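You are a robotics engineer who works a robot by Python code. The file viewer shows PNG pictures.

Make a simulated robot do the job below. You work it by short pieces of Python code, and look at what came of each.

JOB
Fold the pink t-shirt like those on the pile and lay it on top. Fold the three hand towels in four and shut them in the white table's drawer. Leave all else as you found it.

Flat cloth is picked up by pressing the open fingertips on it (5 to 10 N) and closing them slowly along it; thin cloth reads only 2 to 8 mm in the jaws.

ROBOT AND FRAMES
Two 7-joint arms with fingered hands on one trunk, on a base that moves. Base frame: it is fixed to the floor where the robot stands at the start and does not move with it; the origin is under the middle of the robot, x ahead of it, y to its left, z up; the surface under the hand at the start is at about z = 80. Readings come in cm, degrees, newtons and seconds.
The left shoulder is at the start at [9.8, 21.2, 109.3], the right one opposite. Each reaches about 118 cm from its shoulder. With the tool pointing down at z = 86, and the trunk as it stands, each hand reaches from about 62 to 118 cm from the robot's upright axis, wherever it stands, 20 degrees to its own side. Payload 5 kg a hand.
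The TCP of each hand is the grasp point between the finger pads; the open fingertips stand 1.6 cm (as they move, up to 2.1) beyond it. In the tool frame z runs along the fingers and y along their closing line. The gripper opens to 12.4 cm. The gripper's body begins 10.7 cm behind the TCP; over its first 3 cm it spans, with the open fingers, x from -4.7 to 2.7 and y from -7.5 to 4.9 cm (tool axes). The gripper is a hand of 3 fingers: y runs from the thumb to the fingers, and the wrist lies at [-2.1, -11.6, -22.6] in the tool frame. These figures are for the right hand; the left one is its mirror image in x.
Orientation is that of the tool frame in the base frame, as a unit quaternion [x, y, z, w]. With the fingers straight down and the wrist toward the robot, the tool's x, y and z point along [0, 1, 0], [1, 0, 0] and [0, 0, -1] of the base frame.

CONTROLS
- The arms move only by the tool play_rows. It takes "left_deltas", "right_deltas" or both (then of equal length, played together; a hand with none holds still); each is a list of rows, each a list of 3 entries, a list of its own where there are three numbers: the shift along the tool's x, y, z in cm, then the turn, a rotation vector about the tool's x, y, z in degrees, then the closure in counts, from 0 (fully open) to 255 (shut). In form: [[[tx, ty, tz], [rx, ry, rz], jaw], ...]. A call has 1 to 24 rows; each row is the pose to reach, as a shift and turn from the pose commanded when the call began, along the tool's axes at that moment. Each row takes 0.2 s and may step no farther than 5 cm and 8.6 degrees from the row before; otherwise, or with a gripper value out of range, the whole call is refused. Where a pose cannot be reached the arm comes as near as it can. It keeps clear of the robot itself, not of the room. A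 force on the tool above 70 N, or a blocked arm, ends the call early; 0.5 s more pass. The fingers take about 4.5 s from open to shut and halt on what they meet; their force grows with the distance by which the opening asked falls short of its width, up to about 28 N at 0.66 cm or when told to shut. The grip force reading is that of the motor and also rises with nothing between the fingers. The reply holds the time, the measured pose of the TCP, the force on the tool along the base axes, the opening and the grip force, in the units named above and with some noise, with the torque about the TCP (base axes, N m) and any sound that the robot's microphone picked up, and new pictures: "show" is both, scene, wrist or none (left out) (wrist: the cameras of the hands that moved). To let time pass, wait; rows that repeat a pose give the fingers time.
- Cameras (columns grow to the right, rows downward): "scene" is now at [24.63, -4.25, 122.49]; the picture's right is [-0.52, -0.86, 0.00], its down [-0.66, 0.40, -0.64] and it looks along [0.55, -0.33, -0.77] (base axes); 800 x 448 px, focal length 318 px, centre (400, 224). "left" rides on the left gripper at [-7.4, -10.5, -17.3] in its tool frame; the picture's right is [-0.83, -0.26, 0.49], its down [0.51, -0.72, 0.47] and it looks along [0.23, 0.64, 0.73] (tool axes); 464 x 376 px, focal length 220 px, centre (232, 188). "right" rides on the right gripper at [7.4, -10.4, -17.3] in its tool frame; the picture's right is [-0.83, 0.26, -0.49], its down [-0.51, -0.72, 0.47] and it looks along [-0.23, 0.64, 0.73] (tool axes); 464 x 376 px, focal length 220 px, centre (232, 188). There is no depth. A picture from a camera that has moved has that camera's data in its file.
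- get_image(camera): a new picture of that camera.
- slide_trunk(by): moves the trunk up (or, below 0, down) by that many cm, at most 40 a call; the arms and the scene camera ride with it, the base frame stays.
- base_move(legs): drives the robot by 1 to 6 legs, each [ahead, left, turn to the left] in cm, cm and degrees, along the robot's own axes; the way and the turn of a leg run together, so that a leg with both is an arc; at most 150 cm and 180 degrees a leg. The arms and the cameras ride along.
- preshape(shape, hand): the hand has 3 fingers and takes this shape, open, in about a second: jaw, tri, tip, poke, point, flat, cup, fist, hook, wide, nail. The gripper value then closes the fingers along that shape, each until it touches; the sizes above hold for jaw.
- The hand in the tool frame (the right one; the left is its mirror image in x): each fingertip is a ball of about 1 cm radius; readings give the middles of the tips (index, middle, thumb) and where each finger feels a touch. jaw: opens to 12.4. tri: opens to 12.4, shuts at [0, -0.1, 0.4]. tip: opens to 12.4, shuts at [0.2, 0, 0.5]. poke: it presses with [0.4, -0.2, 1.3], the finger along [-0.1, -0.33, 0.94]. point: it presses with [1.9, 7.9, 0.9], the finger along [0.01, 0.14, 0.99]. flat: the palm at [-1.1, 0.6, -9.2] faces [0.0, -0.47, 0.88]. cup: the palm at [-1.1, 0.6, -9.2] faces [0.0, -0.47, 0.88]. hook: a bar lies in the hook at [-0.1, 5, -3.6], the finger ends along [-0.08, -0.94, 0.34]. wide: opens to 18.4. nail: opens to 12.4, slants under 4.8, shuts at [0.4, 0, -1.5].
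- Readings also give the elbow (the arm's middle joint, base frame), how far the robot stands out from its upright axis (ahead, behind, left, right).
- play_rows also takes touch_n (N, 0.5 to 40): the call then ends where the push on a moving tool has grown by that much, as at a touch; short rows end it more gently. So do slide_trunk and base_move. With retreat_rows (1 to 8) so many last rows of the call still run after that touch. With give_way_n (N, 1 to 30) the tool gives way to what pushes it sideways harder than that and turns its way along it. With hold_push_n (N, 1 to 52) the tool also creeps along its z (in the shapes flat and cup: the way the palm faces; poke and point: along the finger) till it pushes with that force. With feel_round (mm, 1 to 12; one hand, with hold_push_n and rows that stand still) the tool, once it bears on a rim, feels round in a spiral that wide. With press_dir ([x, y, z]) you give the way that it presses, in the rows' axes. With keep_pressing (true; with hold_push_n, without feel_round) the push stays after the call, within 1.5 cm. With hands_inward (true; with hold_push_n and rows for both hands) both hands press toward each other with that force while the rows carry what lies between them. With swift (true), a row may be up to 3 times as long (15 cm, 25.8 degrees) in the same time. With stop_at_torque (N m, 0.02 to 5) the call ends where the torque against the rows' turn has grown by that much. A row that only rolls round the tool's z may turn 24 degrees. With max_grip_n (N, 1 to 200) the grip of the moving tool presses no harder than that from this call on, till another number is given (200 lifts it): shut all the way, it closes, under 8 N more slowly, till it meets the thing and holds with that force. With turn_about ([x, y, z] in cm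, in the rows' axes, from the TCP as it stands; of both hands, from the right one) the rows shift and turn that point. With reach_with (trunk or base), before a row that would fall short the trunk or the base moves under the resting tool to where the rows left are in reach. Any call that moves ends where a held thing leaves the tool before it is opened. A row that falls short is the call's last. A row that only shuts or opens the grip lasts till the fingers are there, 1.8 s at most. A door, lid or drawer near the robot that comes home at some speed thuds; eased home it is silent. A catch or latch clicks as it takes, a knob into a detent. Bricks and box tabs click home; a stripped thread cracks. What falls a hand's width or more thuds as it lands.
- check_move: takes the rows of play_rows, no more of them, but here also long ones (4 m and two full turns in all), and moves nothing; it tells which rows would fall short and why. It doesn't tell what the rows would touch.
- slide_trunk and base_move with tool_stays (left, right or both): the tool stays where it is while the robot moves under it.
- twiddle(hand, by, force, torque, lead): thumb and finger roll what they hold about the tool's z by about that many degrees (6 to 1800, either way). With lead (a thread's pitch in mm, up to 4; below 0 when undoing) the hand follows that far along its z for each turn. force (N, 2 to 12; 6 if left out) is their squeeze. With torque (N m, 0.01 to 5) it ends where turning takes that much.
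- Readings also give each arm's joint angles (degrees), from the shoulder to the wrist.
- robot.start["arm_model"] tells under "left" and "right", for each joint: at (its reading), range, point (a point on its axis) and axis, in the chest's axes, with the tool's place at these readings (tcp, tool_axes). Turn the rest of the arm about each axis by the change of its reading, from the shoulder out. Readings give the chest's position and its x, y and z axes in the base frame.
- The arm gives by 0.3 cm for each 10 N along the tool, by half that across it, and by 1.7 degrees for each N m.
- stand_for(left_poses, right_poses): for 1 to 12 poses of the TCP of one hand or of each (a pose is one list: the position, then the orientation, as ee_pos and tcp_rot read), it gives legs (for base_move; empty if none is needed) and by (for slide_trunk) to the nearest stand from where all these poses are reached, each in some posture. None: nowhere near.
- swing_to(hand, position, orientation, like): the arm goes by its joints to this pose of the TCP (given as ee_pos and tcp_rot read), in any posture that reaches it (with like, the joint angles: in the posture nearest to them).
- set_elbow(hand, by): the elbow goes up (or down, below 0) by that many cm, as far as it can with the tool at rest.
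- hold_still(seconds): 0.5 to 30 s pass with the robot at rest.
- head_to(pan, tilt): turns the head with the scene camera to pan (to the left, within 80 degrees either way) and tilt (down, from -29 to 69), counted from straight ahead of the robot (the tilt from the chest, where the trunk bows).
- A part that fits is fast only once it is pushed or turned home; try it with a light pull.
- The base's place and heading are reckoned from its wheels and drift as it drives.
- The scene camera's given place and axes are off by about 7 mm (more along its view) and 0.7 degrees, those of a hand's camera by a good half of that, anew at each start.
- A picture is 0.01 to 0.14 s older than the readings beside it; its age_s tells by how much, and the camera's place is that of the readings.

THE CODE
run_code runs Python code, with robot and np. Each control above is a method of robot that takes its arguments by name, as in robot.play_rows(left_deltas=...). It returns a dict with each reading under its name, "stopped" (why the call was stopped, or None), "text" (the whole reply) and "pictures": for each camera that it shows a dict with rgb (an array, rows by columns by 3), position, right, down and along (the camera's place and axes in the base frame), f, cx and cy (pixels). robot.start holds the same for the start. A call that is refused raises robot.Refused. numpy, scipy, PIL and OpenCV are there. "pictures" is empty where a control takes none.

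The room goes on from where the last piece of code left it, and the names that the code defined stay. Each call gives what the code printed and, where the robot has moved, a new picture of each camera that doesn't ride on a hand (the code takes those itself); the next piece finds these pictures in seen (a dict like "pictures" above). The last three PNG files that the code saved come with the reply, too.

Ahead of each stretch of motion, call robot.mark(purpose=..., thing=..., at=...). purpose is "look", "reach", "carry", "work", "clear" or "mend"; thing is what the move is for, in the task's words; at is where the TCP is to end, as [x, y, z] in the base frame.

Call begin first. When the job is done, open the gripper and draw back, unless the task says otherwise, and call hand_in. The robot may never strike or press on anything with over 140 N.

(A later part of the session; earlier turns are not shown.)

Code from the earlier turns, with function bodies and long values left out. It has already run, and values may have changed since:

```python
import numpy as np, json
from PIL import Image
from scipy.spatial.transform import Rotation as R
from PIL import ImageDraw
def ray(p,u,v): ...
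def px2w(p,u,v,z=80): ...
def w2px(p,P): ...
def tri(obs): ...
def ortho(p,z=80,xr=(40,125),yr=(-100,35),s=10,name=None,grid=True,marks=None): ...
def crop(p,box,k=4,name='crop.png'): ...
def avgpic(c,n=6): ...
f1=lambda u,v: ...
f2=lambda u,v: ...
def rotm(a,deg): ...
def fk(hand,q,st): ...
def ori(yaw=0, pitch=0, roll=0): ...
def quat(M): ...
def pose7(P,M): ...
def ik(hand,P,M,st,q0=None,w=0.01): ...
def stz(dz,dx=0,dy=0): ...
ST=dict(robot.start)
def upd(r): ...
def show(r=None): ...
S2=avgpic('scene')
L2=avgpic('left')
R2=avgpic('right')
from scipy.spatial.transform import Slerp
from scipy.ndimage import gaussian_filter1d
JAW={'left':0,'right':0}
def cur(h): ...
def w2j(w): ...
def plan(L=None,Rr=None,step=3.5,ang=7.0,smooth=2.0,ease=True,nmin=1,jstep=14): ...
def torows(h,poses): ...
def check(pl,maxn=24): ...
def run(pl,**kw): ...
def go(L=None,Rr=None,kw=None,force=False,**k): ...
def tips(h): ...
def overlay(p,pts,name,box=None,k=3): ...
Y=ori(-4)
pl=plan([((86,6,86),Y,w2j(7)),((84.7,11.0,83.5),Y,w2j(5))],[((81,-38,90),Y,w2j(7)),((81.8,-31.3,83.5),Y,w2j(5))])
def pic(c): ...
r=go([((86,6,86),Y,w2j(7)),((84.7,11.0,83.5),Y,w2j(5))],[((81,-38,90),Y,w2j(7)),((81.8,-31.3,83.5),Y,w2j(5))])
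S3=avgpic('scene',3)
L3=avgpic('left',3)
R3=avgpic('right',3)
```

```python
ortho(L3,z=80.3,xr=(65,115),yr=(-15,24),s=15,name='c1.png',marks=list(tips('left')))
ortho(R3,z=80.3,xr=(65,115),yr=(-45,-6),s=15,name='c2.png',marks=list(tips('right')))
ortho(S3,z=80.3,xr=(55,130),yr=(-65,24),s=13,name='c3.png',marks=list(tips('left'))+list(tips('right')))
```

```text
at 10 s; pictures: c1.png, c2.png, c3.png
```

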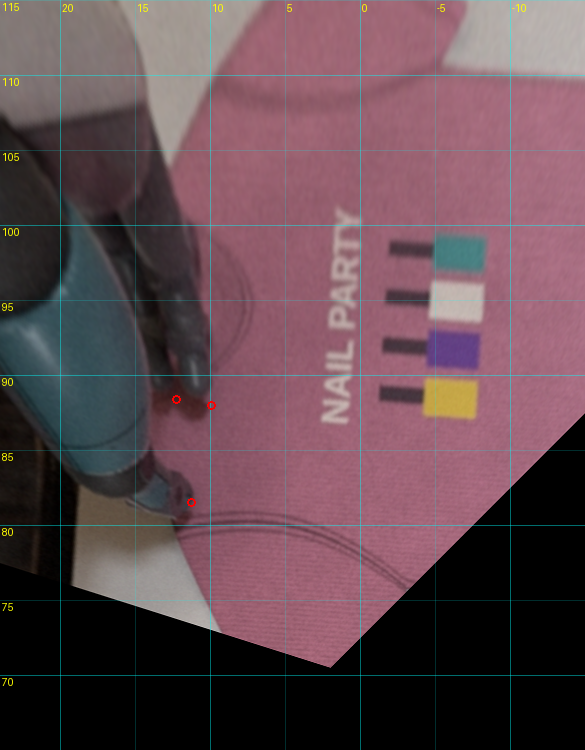

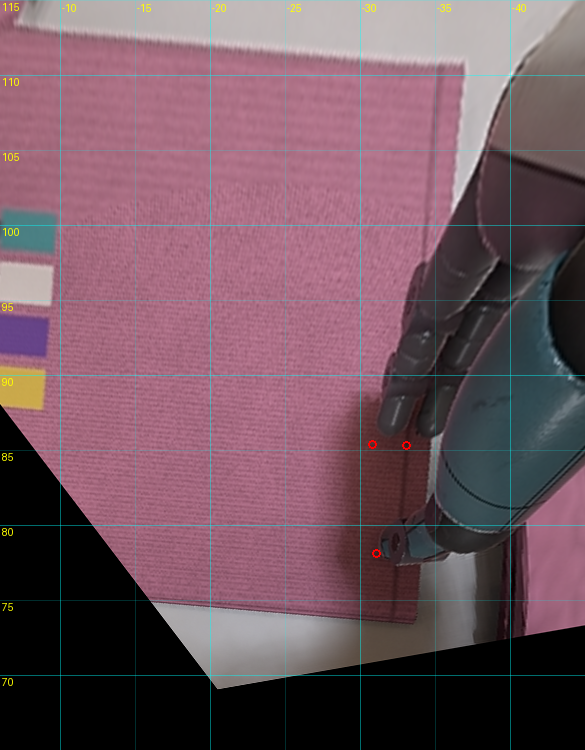

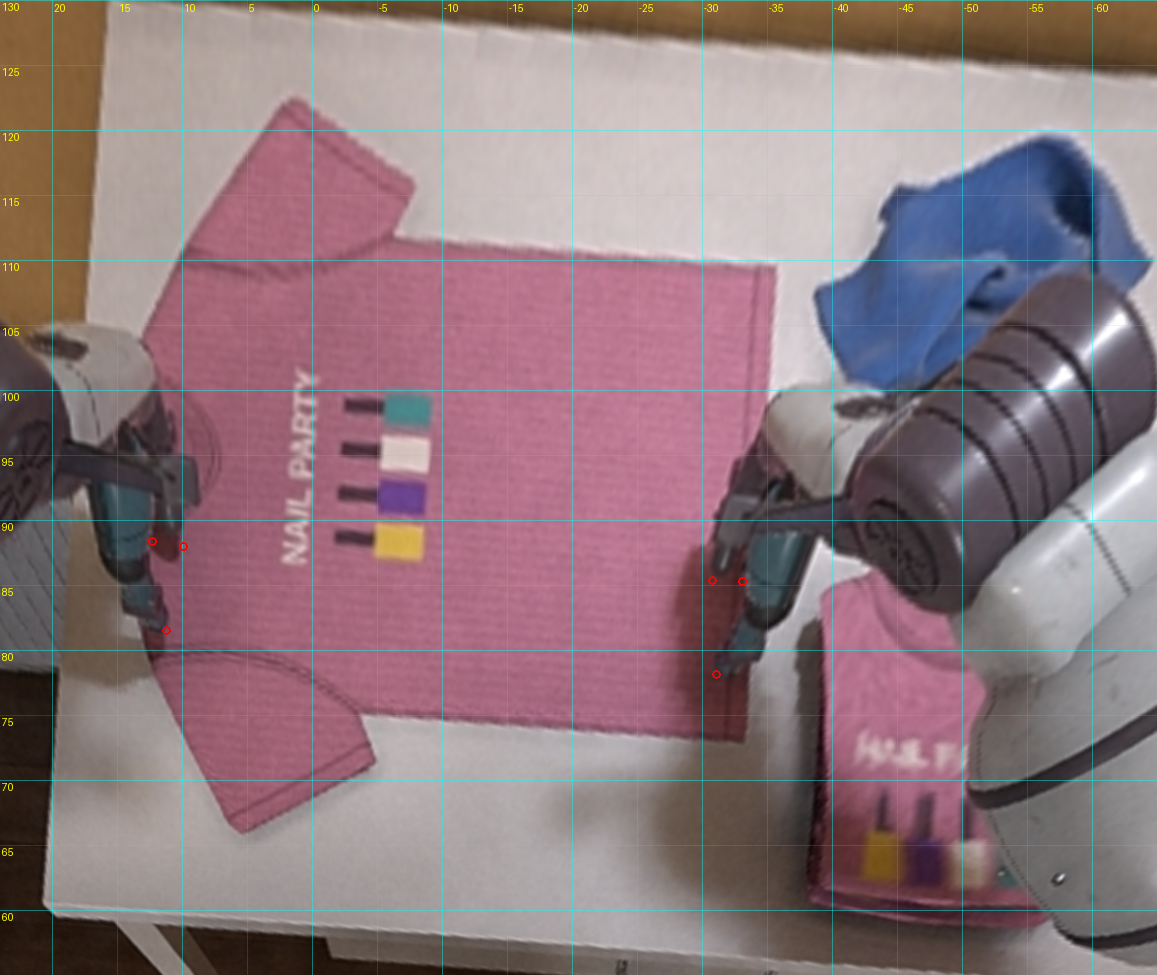

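```python
robot.mark(purpose='work',thing='pink t-shirt',at=[81.8,-31.3,81.6])
j=int(JAW['left'])
rows=[[[0,0,0.5],[0,0,0],j],[[0,0,1.0],[0,0,0],j]]+[[[0,0,1.0],[0,0,0],j]]*4
r=upd(robot.play_rows(left_deltas=rows,right_deltas=rows,hold_push_n=7)); print(r['text'])
```

```text
t: 11.3
left_ee_pos: [84.73, 11.03, 81.57]
left_tcp_rot: [0.731, 0.682, 0.001, 0.0]
left_contact_force: [-0.5, 0.2, 5.5]
left_mean force: [-0.39, 0.33, 5.26]
left_torque: [-0.01, -0.08, 0.02]
left_width: 5.15
left_finger_force: 0.0
left_shape: jaw
left_fingertips: [[-0.89, 3.53, 0.49], [1.59, 3.36, 0.33], [-0.06, -3.62, 0.32]]
left_joint angles: [50.2, 36.2, -36.6, 114.5, 22.1, -80.7, 40.0]
left_elbow: [42.01, 42.81, 92.0]
right_ee_pos: [81.88, -31.28, 82.24]
right_tcp_rot: [0.731, 0.683, 0.003, 0.002]
right_contact_force: [0.7, 0.4, 6.5]
right_mean force: [0.36, -0.7, 8.22]
right_torque: [-0.12, -0.16, -0.01]
right_width: 5.08
right_finger_force: 0.0
right_shape: jaw
right_fingertips: [[0.9, 3.43, 0.55], [-1.65, 3.48, 0.44], [-0.01, -3.62, 0.34]]
right_joint angles: [46.4, 49.8, -34.5, 118.9, 26.4, -76.6, 49.1]
right_elbow: [37.11, -61.39, 97.7]
left joints allow a turn about the tool's z of: [220.0, -100.0]
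right joints allow a turn about the tool's z of: [50.0, -230.0]
trunk travel left (down, up): [-46.0, 10.3]
robot x, y, heading: [15.9, -4.6, -0.0]
stands out: [77.0, 26.0, 57.0, 66.0]
chest position: [20.37, -4.93, 127.56]
chest axes: [[0.9088, 0.0007, -0.4173], [-0.0008, 1.0, -0.0001], [0.4173, 0.0005, 0.9088]]
head pan, tilt: [-11.9, 50.1]
at 11 s; pictures: scene
```

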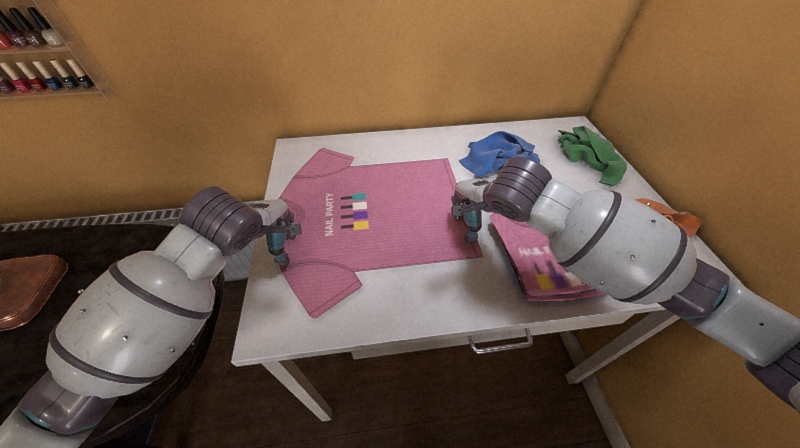

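```python
js=np.linspace(j,255,12)[1:].round().astype(int).tolist()+[255,255]
rl=[[[0,0,0],[-0.6,0,0],int(x)] for x in js]; rr=[[[0,0,0],[-1.2,0,0],int(x)] for x in js]
r=upd(robot.play_rows(left_deltas=rl,right_deltas=rr,hold_push_n=7)); JAW['left']=JAW['right']=255; show(r)
print(ST['left_fingertips'],ST['right_fingertips'],[ (k,v) for k,v in r.items() if 'touch' in k or 'feel' in k])
def wr(name='c1.png',k=2):
    a=avgpic('left',2);b=avgpic('right',2)
    im=Image.fromarray(np.concatenate([a['rgb'],b['rgb']],1)); im.resize((im.width*k,im.height*k),Image.LANCZOS).save(name); return a,b
a,b=wr()
```

```text
left [84.76, 10.91, 81.53] F [-0.4, -2.1, 7.1] w 0.24 g 27.8 q [49.6, 36.3, -36.3, 114.7, 21.5, -79.8, 40.1] el [41.69, 42.81, 91.8]
right [81.86, -31.3, 82.08] F [-0.3, 1.2, 5.6] w 0.79 g 28.2 q [45.7, 49.8, -34.3, 119.1, 25.5, -75.8, 49.3] el [36.71, -61.4, 97.6]
[[-0.58, 1.04, 0.57], [1.48, 0.66, 0.3], [0.11, -0.83, 0.12]] [[0.74, 1.19, 0.46], [-1.45, 0.96, 0.31], [0.09, -0.7, 0.19]] []
at 19 s; pictures: scene, c1.png
```

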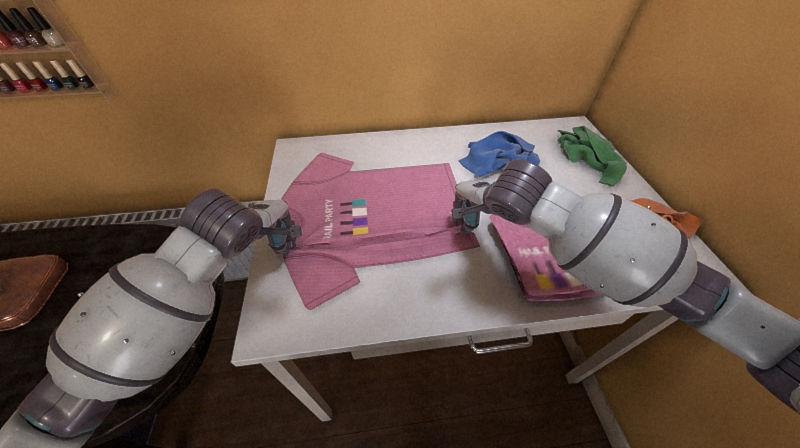

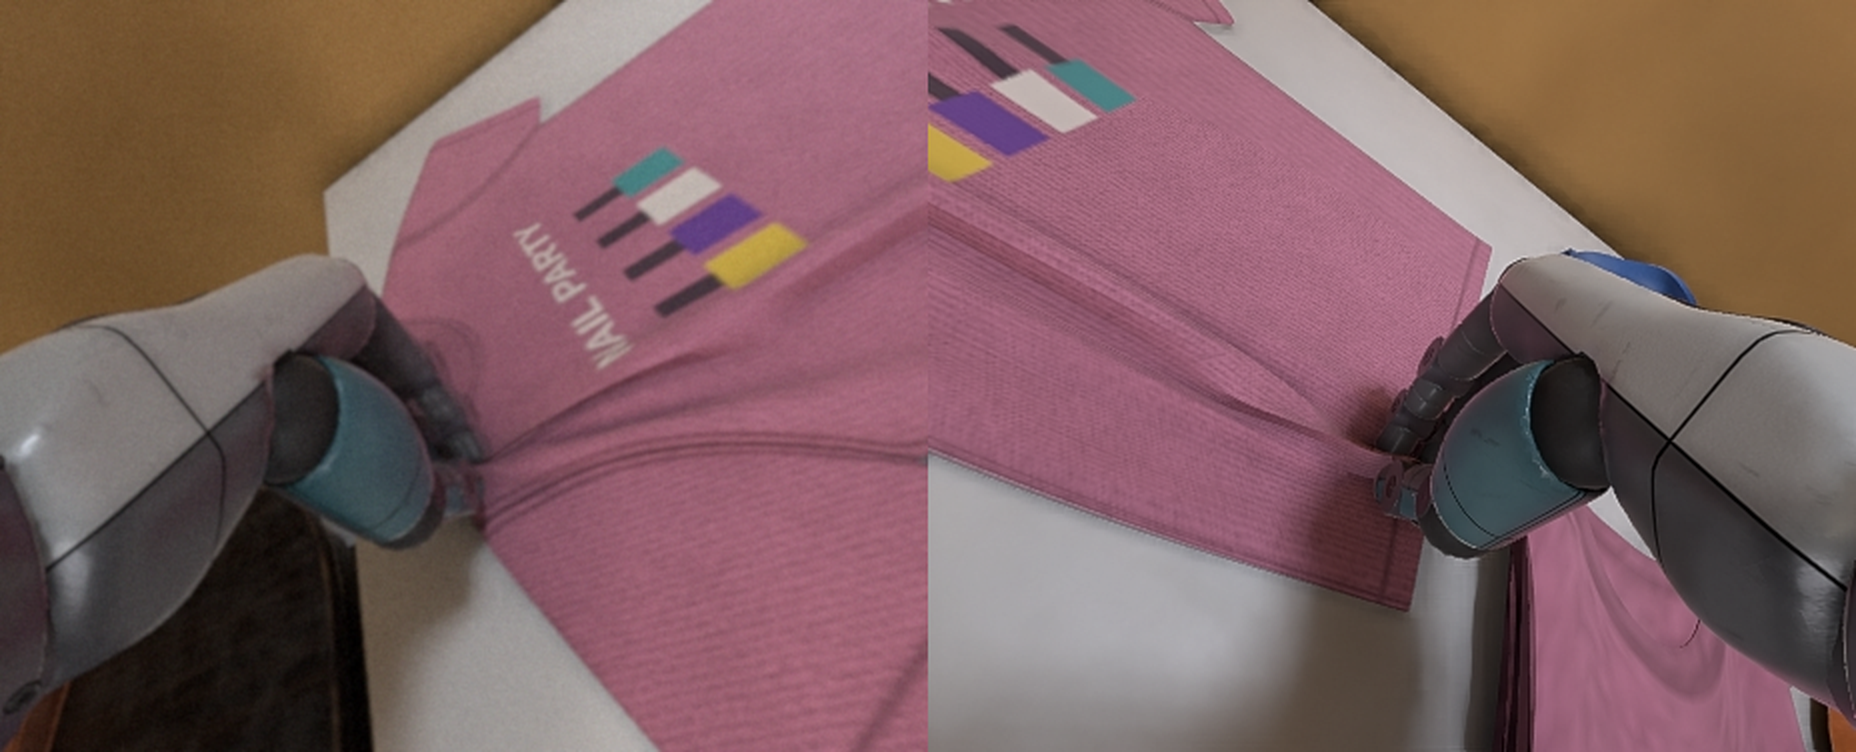

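```python
cdir=np.array([np.cos(np.radians(-4)),np.sin(np.radians(-4)),0]); adir=np.array([-cdir[1],cdir[0],0]); Z=np.array([0,0,1.])
PL0,_=cur('left'); PR0,_=cur('right')
robot.mark(purpose='work',thing='pink t-shirt',at=list(PR0+14*cdir+18*Z))
r=go([(PL0+2*cdir+4*Z,),(PL0+14*cdir+18.3*Z,)],[(PR0+2*cdir+4*Z,),(PR0+14*cdir+18*Z,)],step=2)
a,b=wr(); S=avgpic('scene',3); crop(S,(200,60,560,330),4,'c2.png')
```

```text
STOPPED: stopped in row 5 (left hand): the held thing left the tool; the commanded pose is now the measured one
left [88.97, 10.66, 87.6] F [0.0, 0.2, 0.3] w 0.0 g 25.3 q [57.1, 33.8, -35.0, 111.9, 25.7, -85.3, 37.3] el [46.69, 41.1, 93.7]
right [86.0, -31.57, 88.17] F [0.2, 0.4, -0.3] w 0.68 g 28.2 q [53.5, 47.8, -33.0, 116.6, 30.7, -81.4, 45.4] el [41.12, -60.29, 98.7]
at 21 s; pictures: scene, c1.png, c2.png
```

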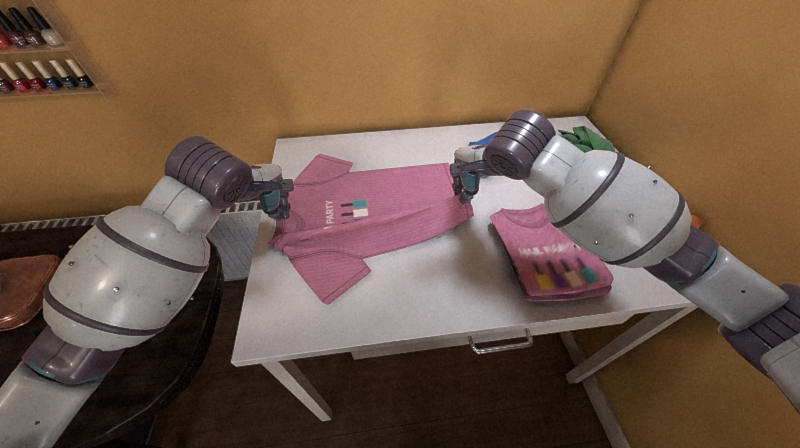

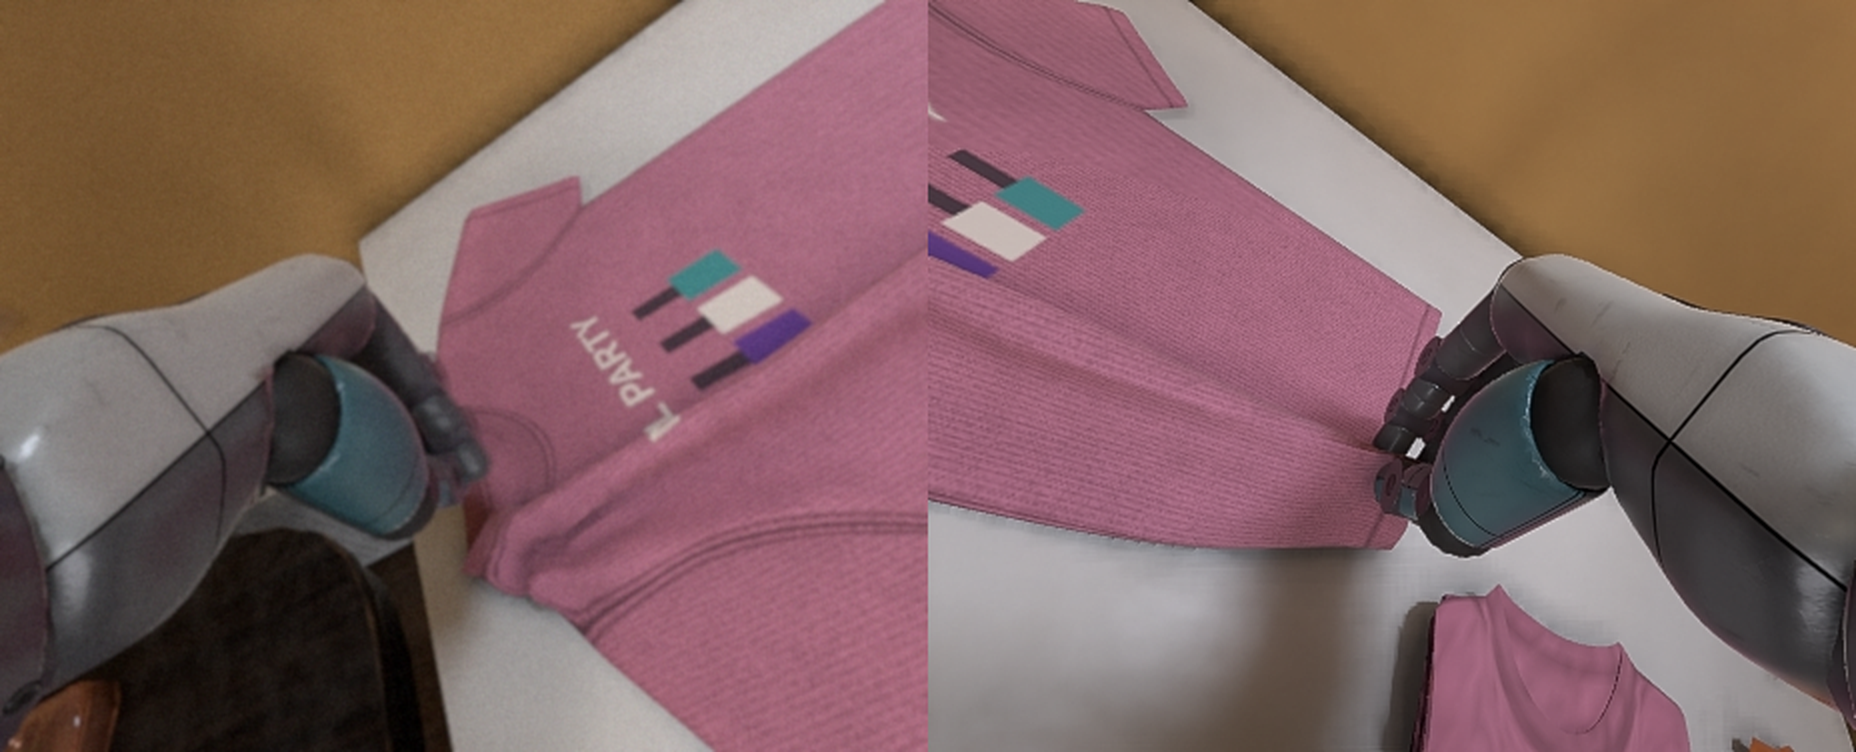

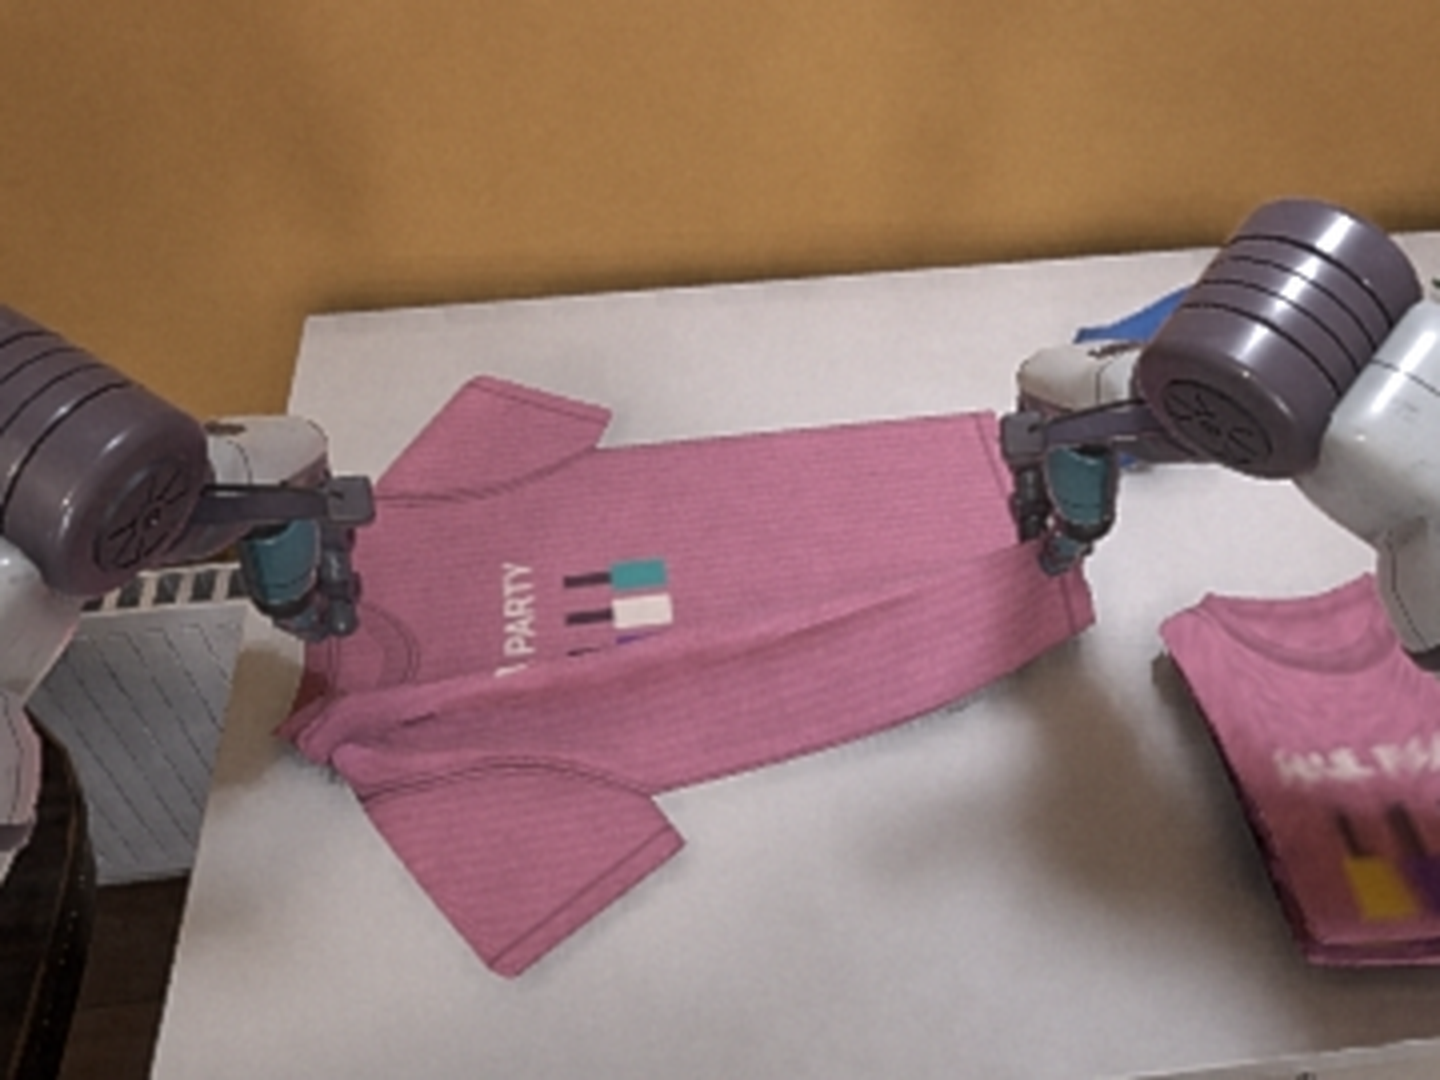

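```python
La=a
crop(La,(190,170,400,350),6,'c1.png'); crop(S,(255,185,385,310),9,'c2.png')
print(tri([(S,268.3,243.3),(La,233.5,284.5)]))
ortho(La,z=82,xr=(65,105),yr=(-15,22),s=22,name='c3.png')
```

```text
(array([87.4949974 , 15.60146147, 79.79644768]), [np.float64(0.1576983606517462), np.float64(0.15769836065175355)])
at 21 s; pictures: c1.png, c2.png, c3.png
```

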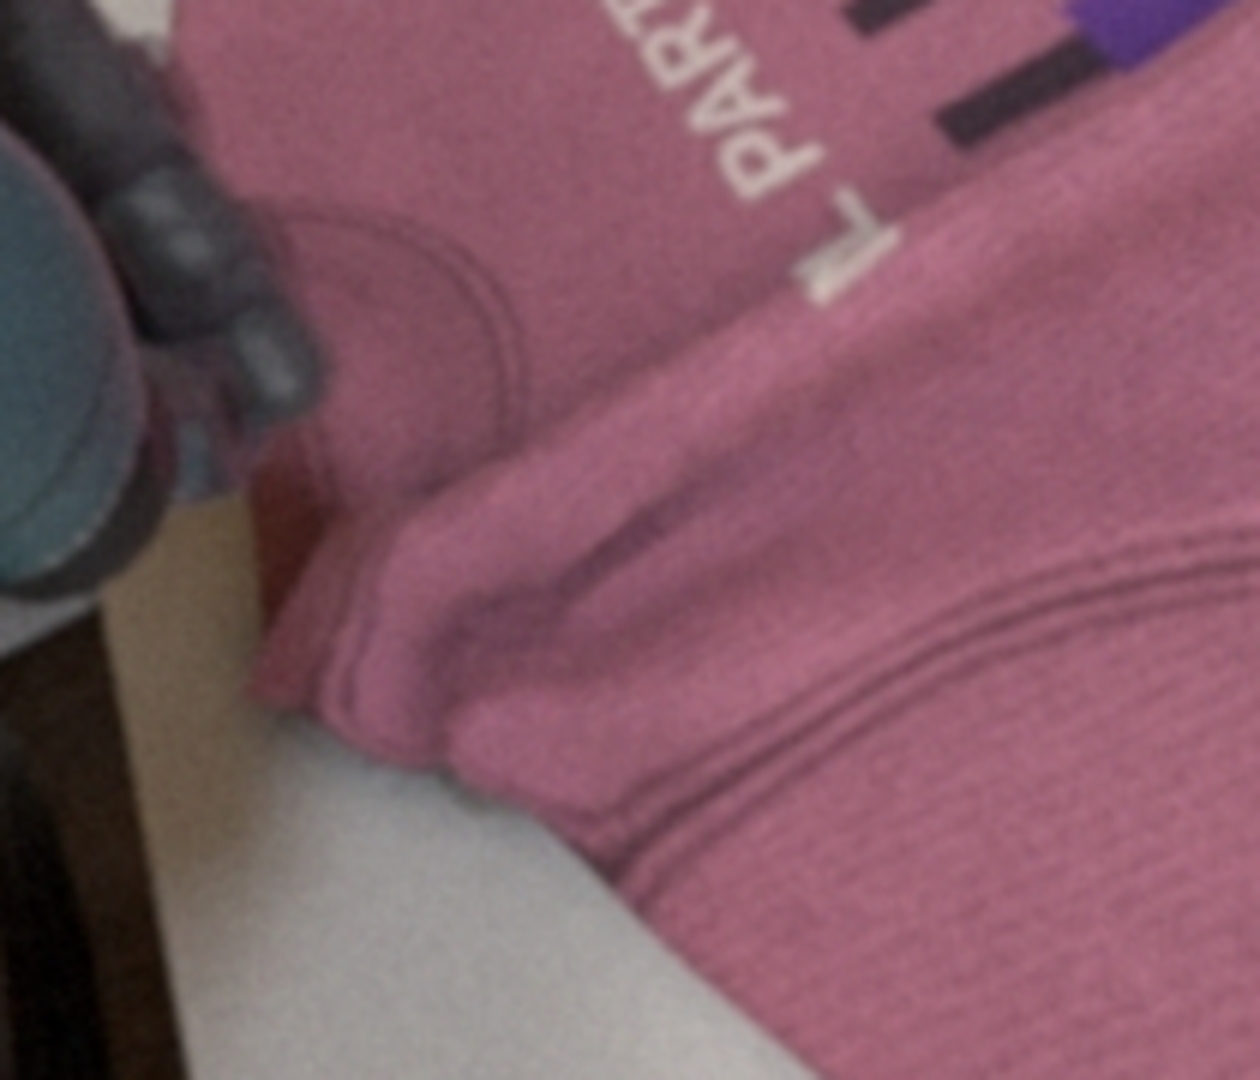

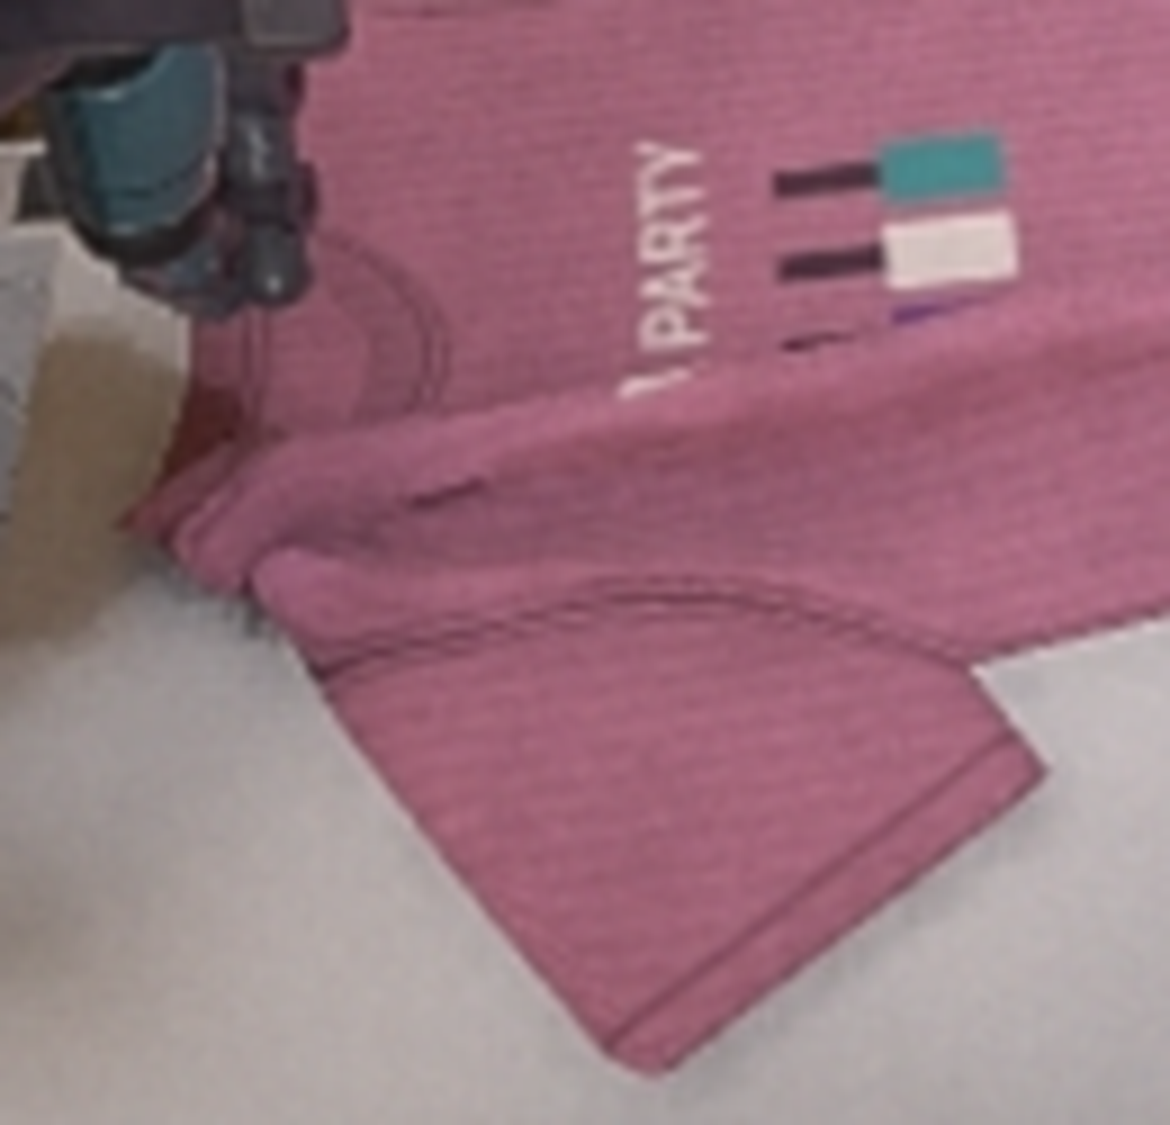

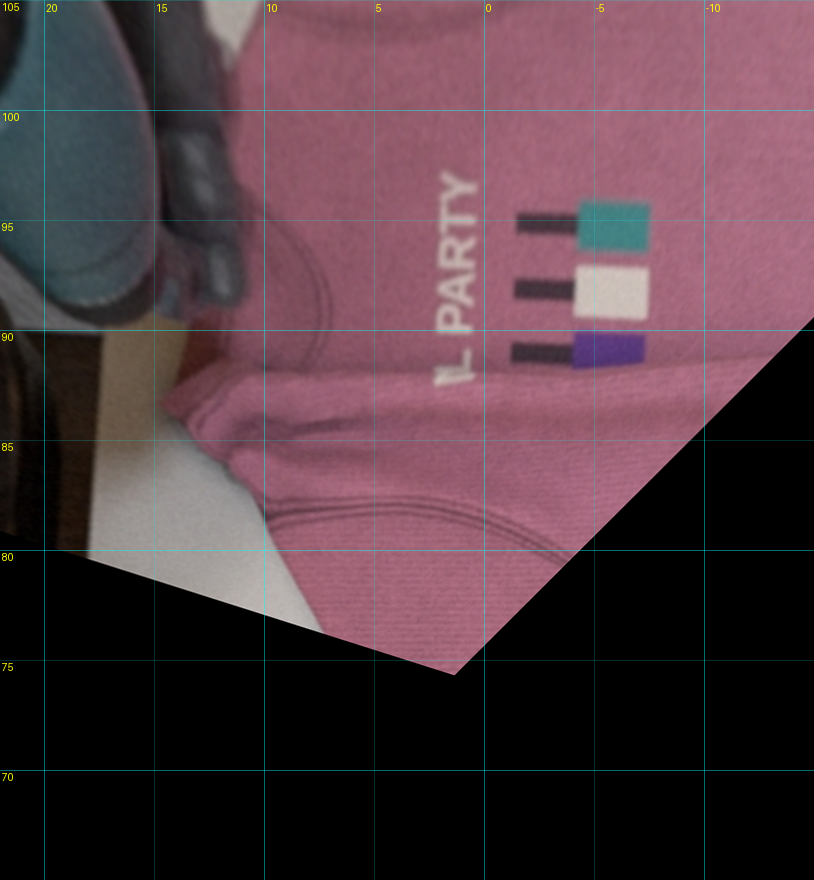

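```python
robot.mark(purpose='mend',thing='pink t-shirt',at=[85.3,8.2,81.6])
Yl=ori(-4,0.6)
r=go([((86.3,8.8,87.2),Yl,w2j(5.2)),((85.3,8.2,86),Yl,w2j(5.3)),((85.3,8.2,82.6),Yl,w2j(5.3))],None,step=1.5,smooth=0.5,jstep=12)
def press(hands,n=7,rows=5,dz=0.5):
    d={h+'_deltas':[[[0,0,dz],[0,0,0],int(round(JAW[h]))]]*rows for h in hands}
    r=upd(robot.play_rows(hold_push_n=n,**d)); show(r); print([(h,ST[h+'_torque'],ST[h+'_fingertips']) for h in hands]); return r
def shut(hands,n=7,rows=6):
    d={h+'_deltas':[[[0,0,0],[0,0,0],int(round(x))] for x in np.linspace(JAW[h],255,rows+1)[1:]] for h in hands}
    r=upd(robot.play_rows(hold_push_n=n,**d)) if n else upd(robot.play_rows(**d))
    for h in hands: JAW[h]=255
    show(r); print([(h,ST[h+'_fingertips']) for h in hands]); return r
r=press(['left'],8)
a,b=wr()
```

```text
left [85.26, 8.18, 82.66] F [-0.2, -0.2, 0.5] w 4.99 g 0.0 q [51.6, 33.0, -37.3, 114.5, 20.1, -83.2, 40.3] el [43.5, 40.5, 91.18]
right [85.97, -31.6, 88.22] F [-0.1, 0.5, -0.2] w 0.68 g 27.8 q [53.4, 47.9, -33.0, 116.7, 30.7, -81.3, 45.4] el [41.11, -60.29, 98.79]
left [85.29, 8.21, 81.59] F [-0.3, 0.4, 8.8] w 5.24 g 0.1 q [50.9, 32.9, -37.5, 113.6, 19.5, -81.9, 40.2] el [43.0, 40.41, 90.89]
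right [85.92, -31.6, 88.17] F [0.0, 0.5, -0.3] w 0.68 g 27.8 q [53.4, 47.9, -33.0, 116.6, 30.6, -81.3, 45.4] el [41.11, -60.3, 98.7]
[('left', [0.03, 0.03, -0.02], [[-0.9, 3.61, 0.54], [1.52, 3.64, 0.5], [0.01, -3.73, 0.33]])]
at 25 s; pictures: scene, c1.png
```

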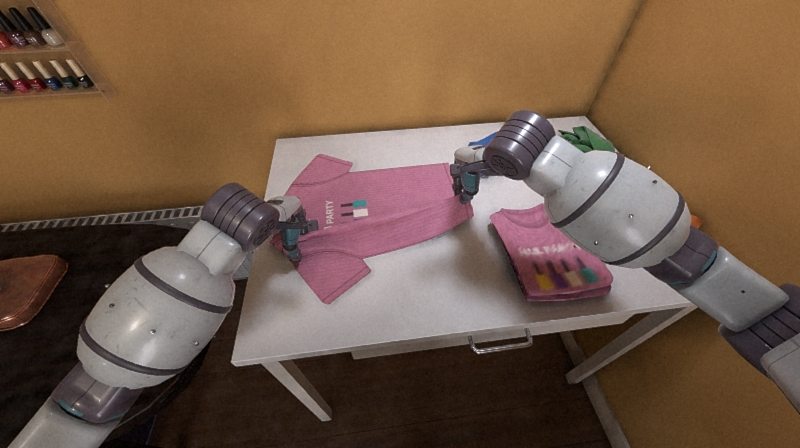

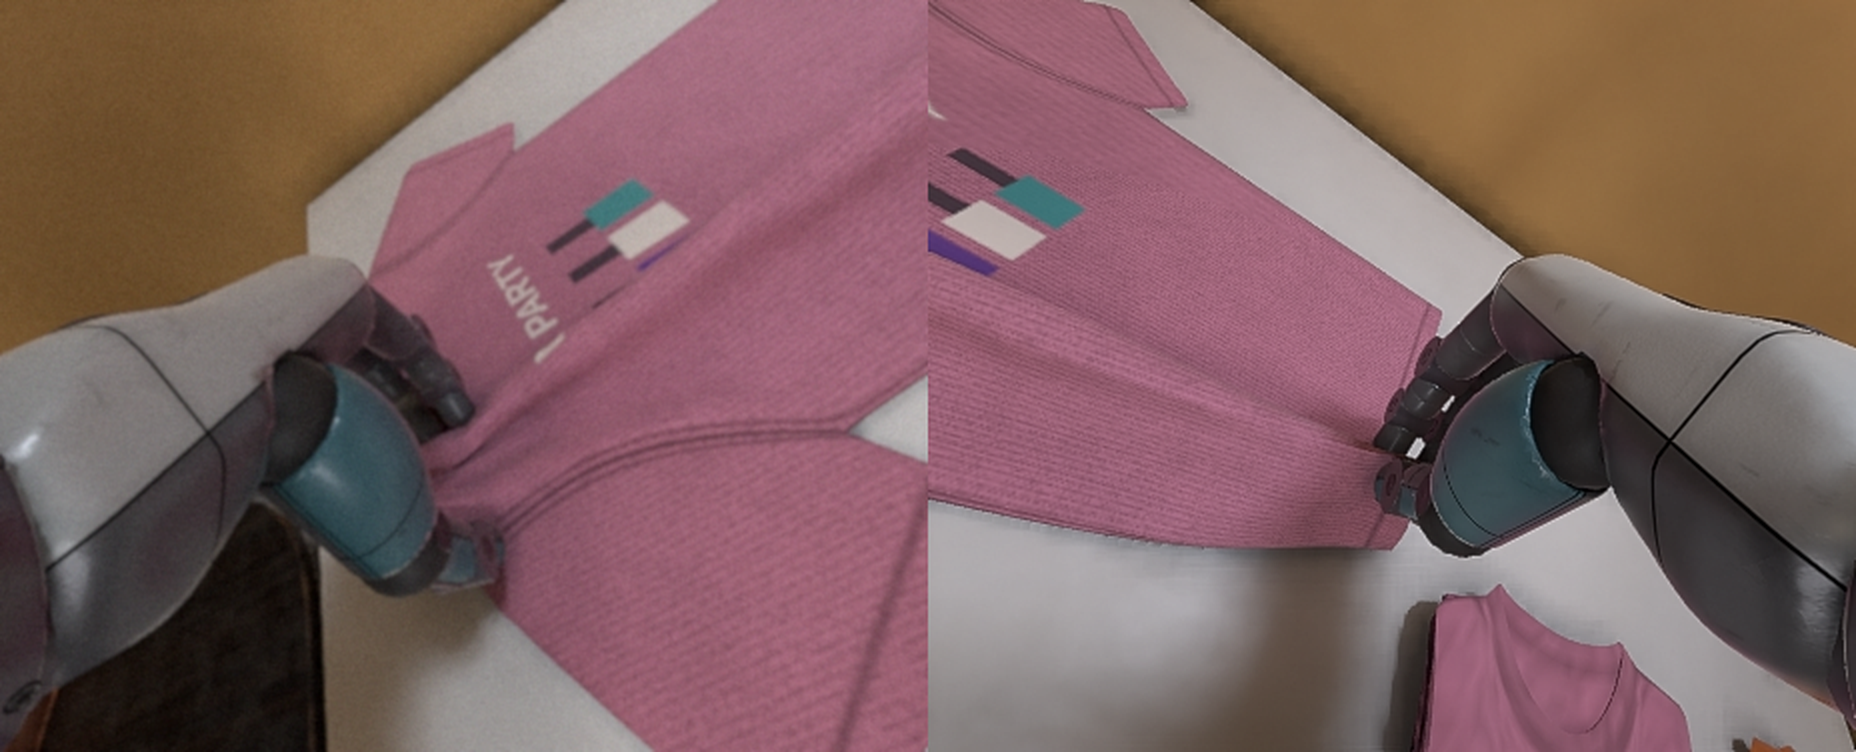

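```python
r=shut(['left'],7,rows=6)
a,b=wr()
```

```text
left [85.33, 8.21, 81.47] F [0.7, 0.2, 7.3] w 1.08 g 28.2 q [50.7, 32.9, -37.4, 113.6, 19.3, -81.7, 40.2] el [42.99, 40.39, 90.79]
right [85.92, -31.6, 88.22] F [-0.2, 0.6, -0.3] w 0.68 g 28.6 q [53.4, 47.9, -33.0, 116.7, 30.6, -81.3, 45.4] el [41.1, -60.29, 98.81]
[('left', [[-0.78, 1.28, 0.4], [1.6, 1.24, 0.37], [-0.06, -0.99, 0.19]])]
at 29 s; pictures: scene, c1.png
```

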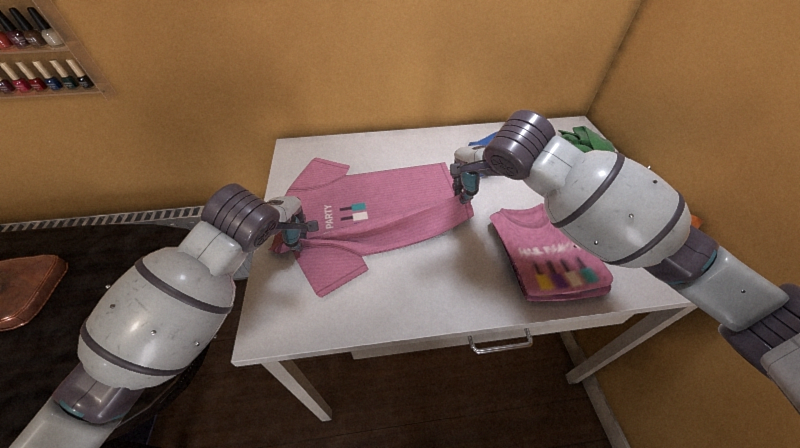

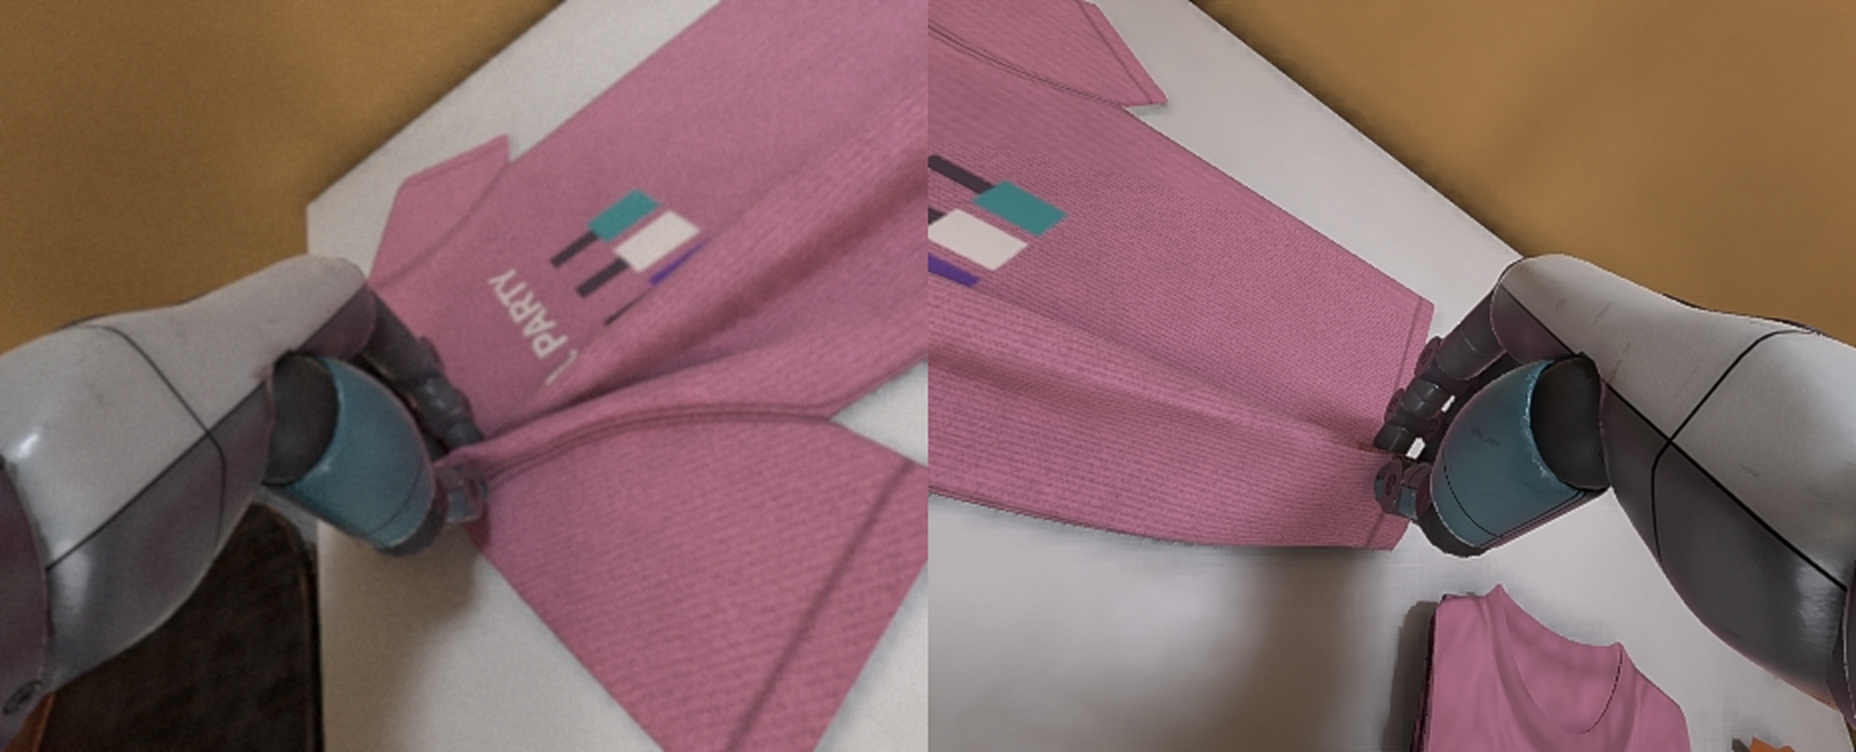

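```python
PL1,_=cur('left'); PR1,_=cur('right')
tl=np.array([84.6,8.2,81.5])+13*cdir+16*Z; tr=PR0+13*cdir+16*Z+[0,-0.2,0]
print(np.linalg.norm(tl-tr))
robot.mark(purpose='work',thing='pink t-shirt',at=list(tr))
r=go([(PL1+[3,-0.2,7],),(tl,)],[(PR1+[0.5,0,1],),(tr,)],step=2)
a,b=wr(); S=avgpic('scene',3); crop(S,(200,60,560,330),4,'c2.png')
```

```text
39.798668319429986
left [97.57, 7.32, 97.05] F [0.0, -0.2, -0.4] w 0.99 g 27.7 q [70.8, 25.6, -35.0, 100.6, 28.0, -91.0, 33.0] el [56.0, 35.11, 98.29]
right [94.91, -32.37, 98.01] F [0.0, 0.3, -0.3] w 0.68 g 27.5 q [68.1, 42.1, -32.5, 105.7, 36.2, -87.5, 37.7] el [49.8, -56.82, 102.0]
at 32 s; pictures: scene, c1.png, c2.png
```

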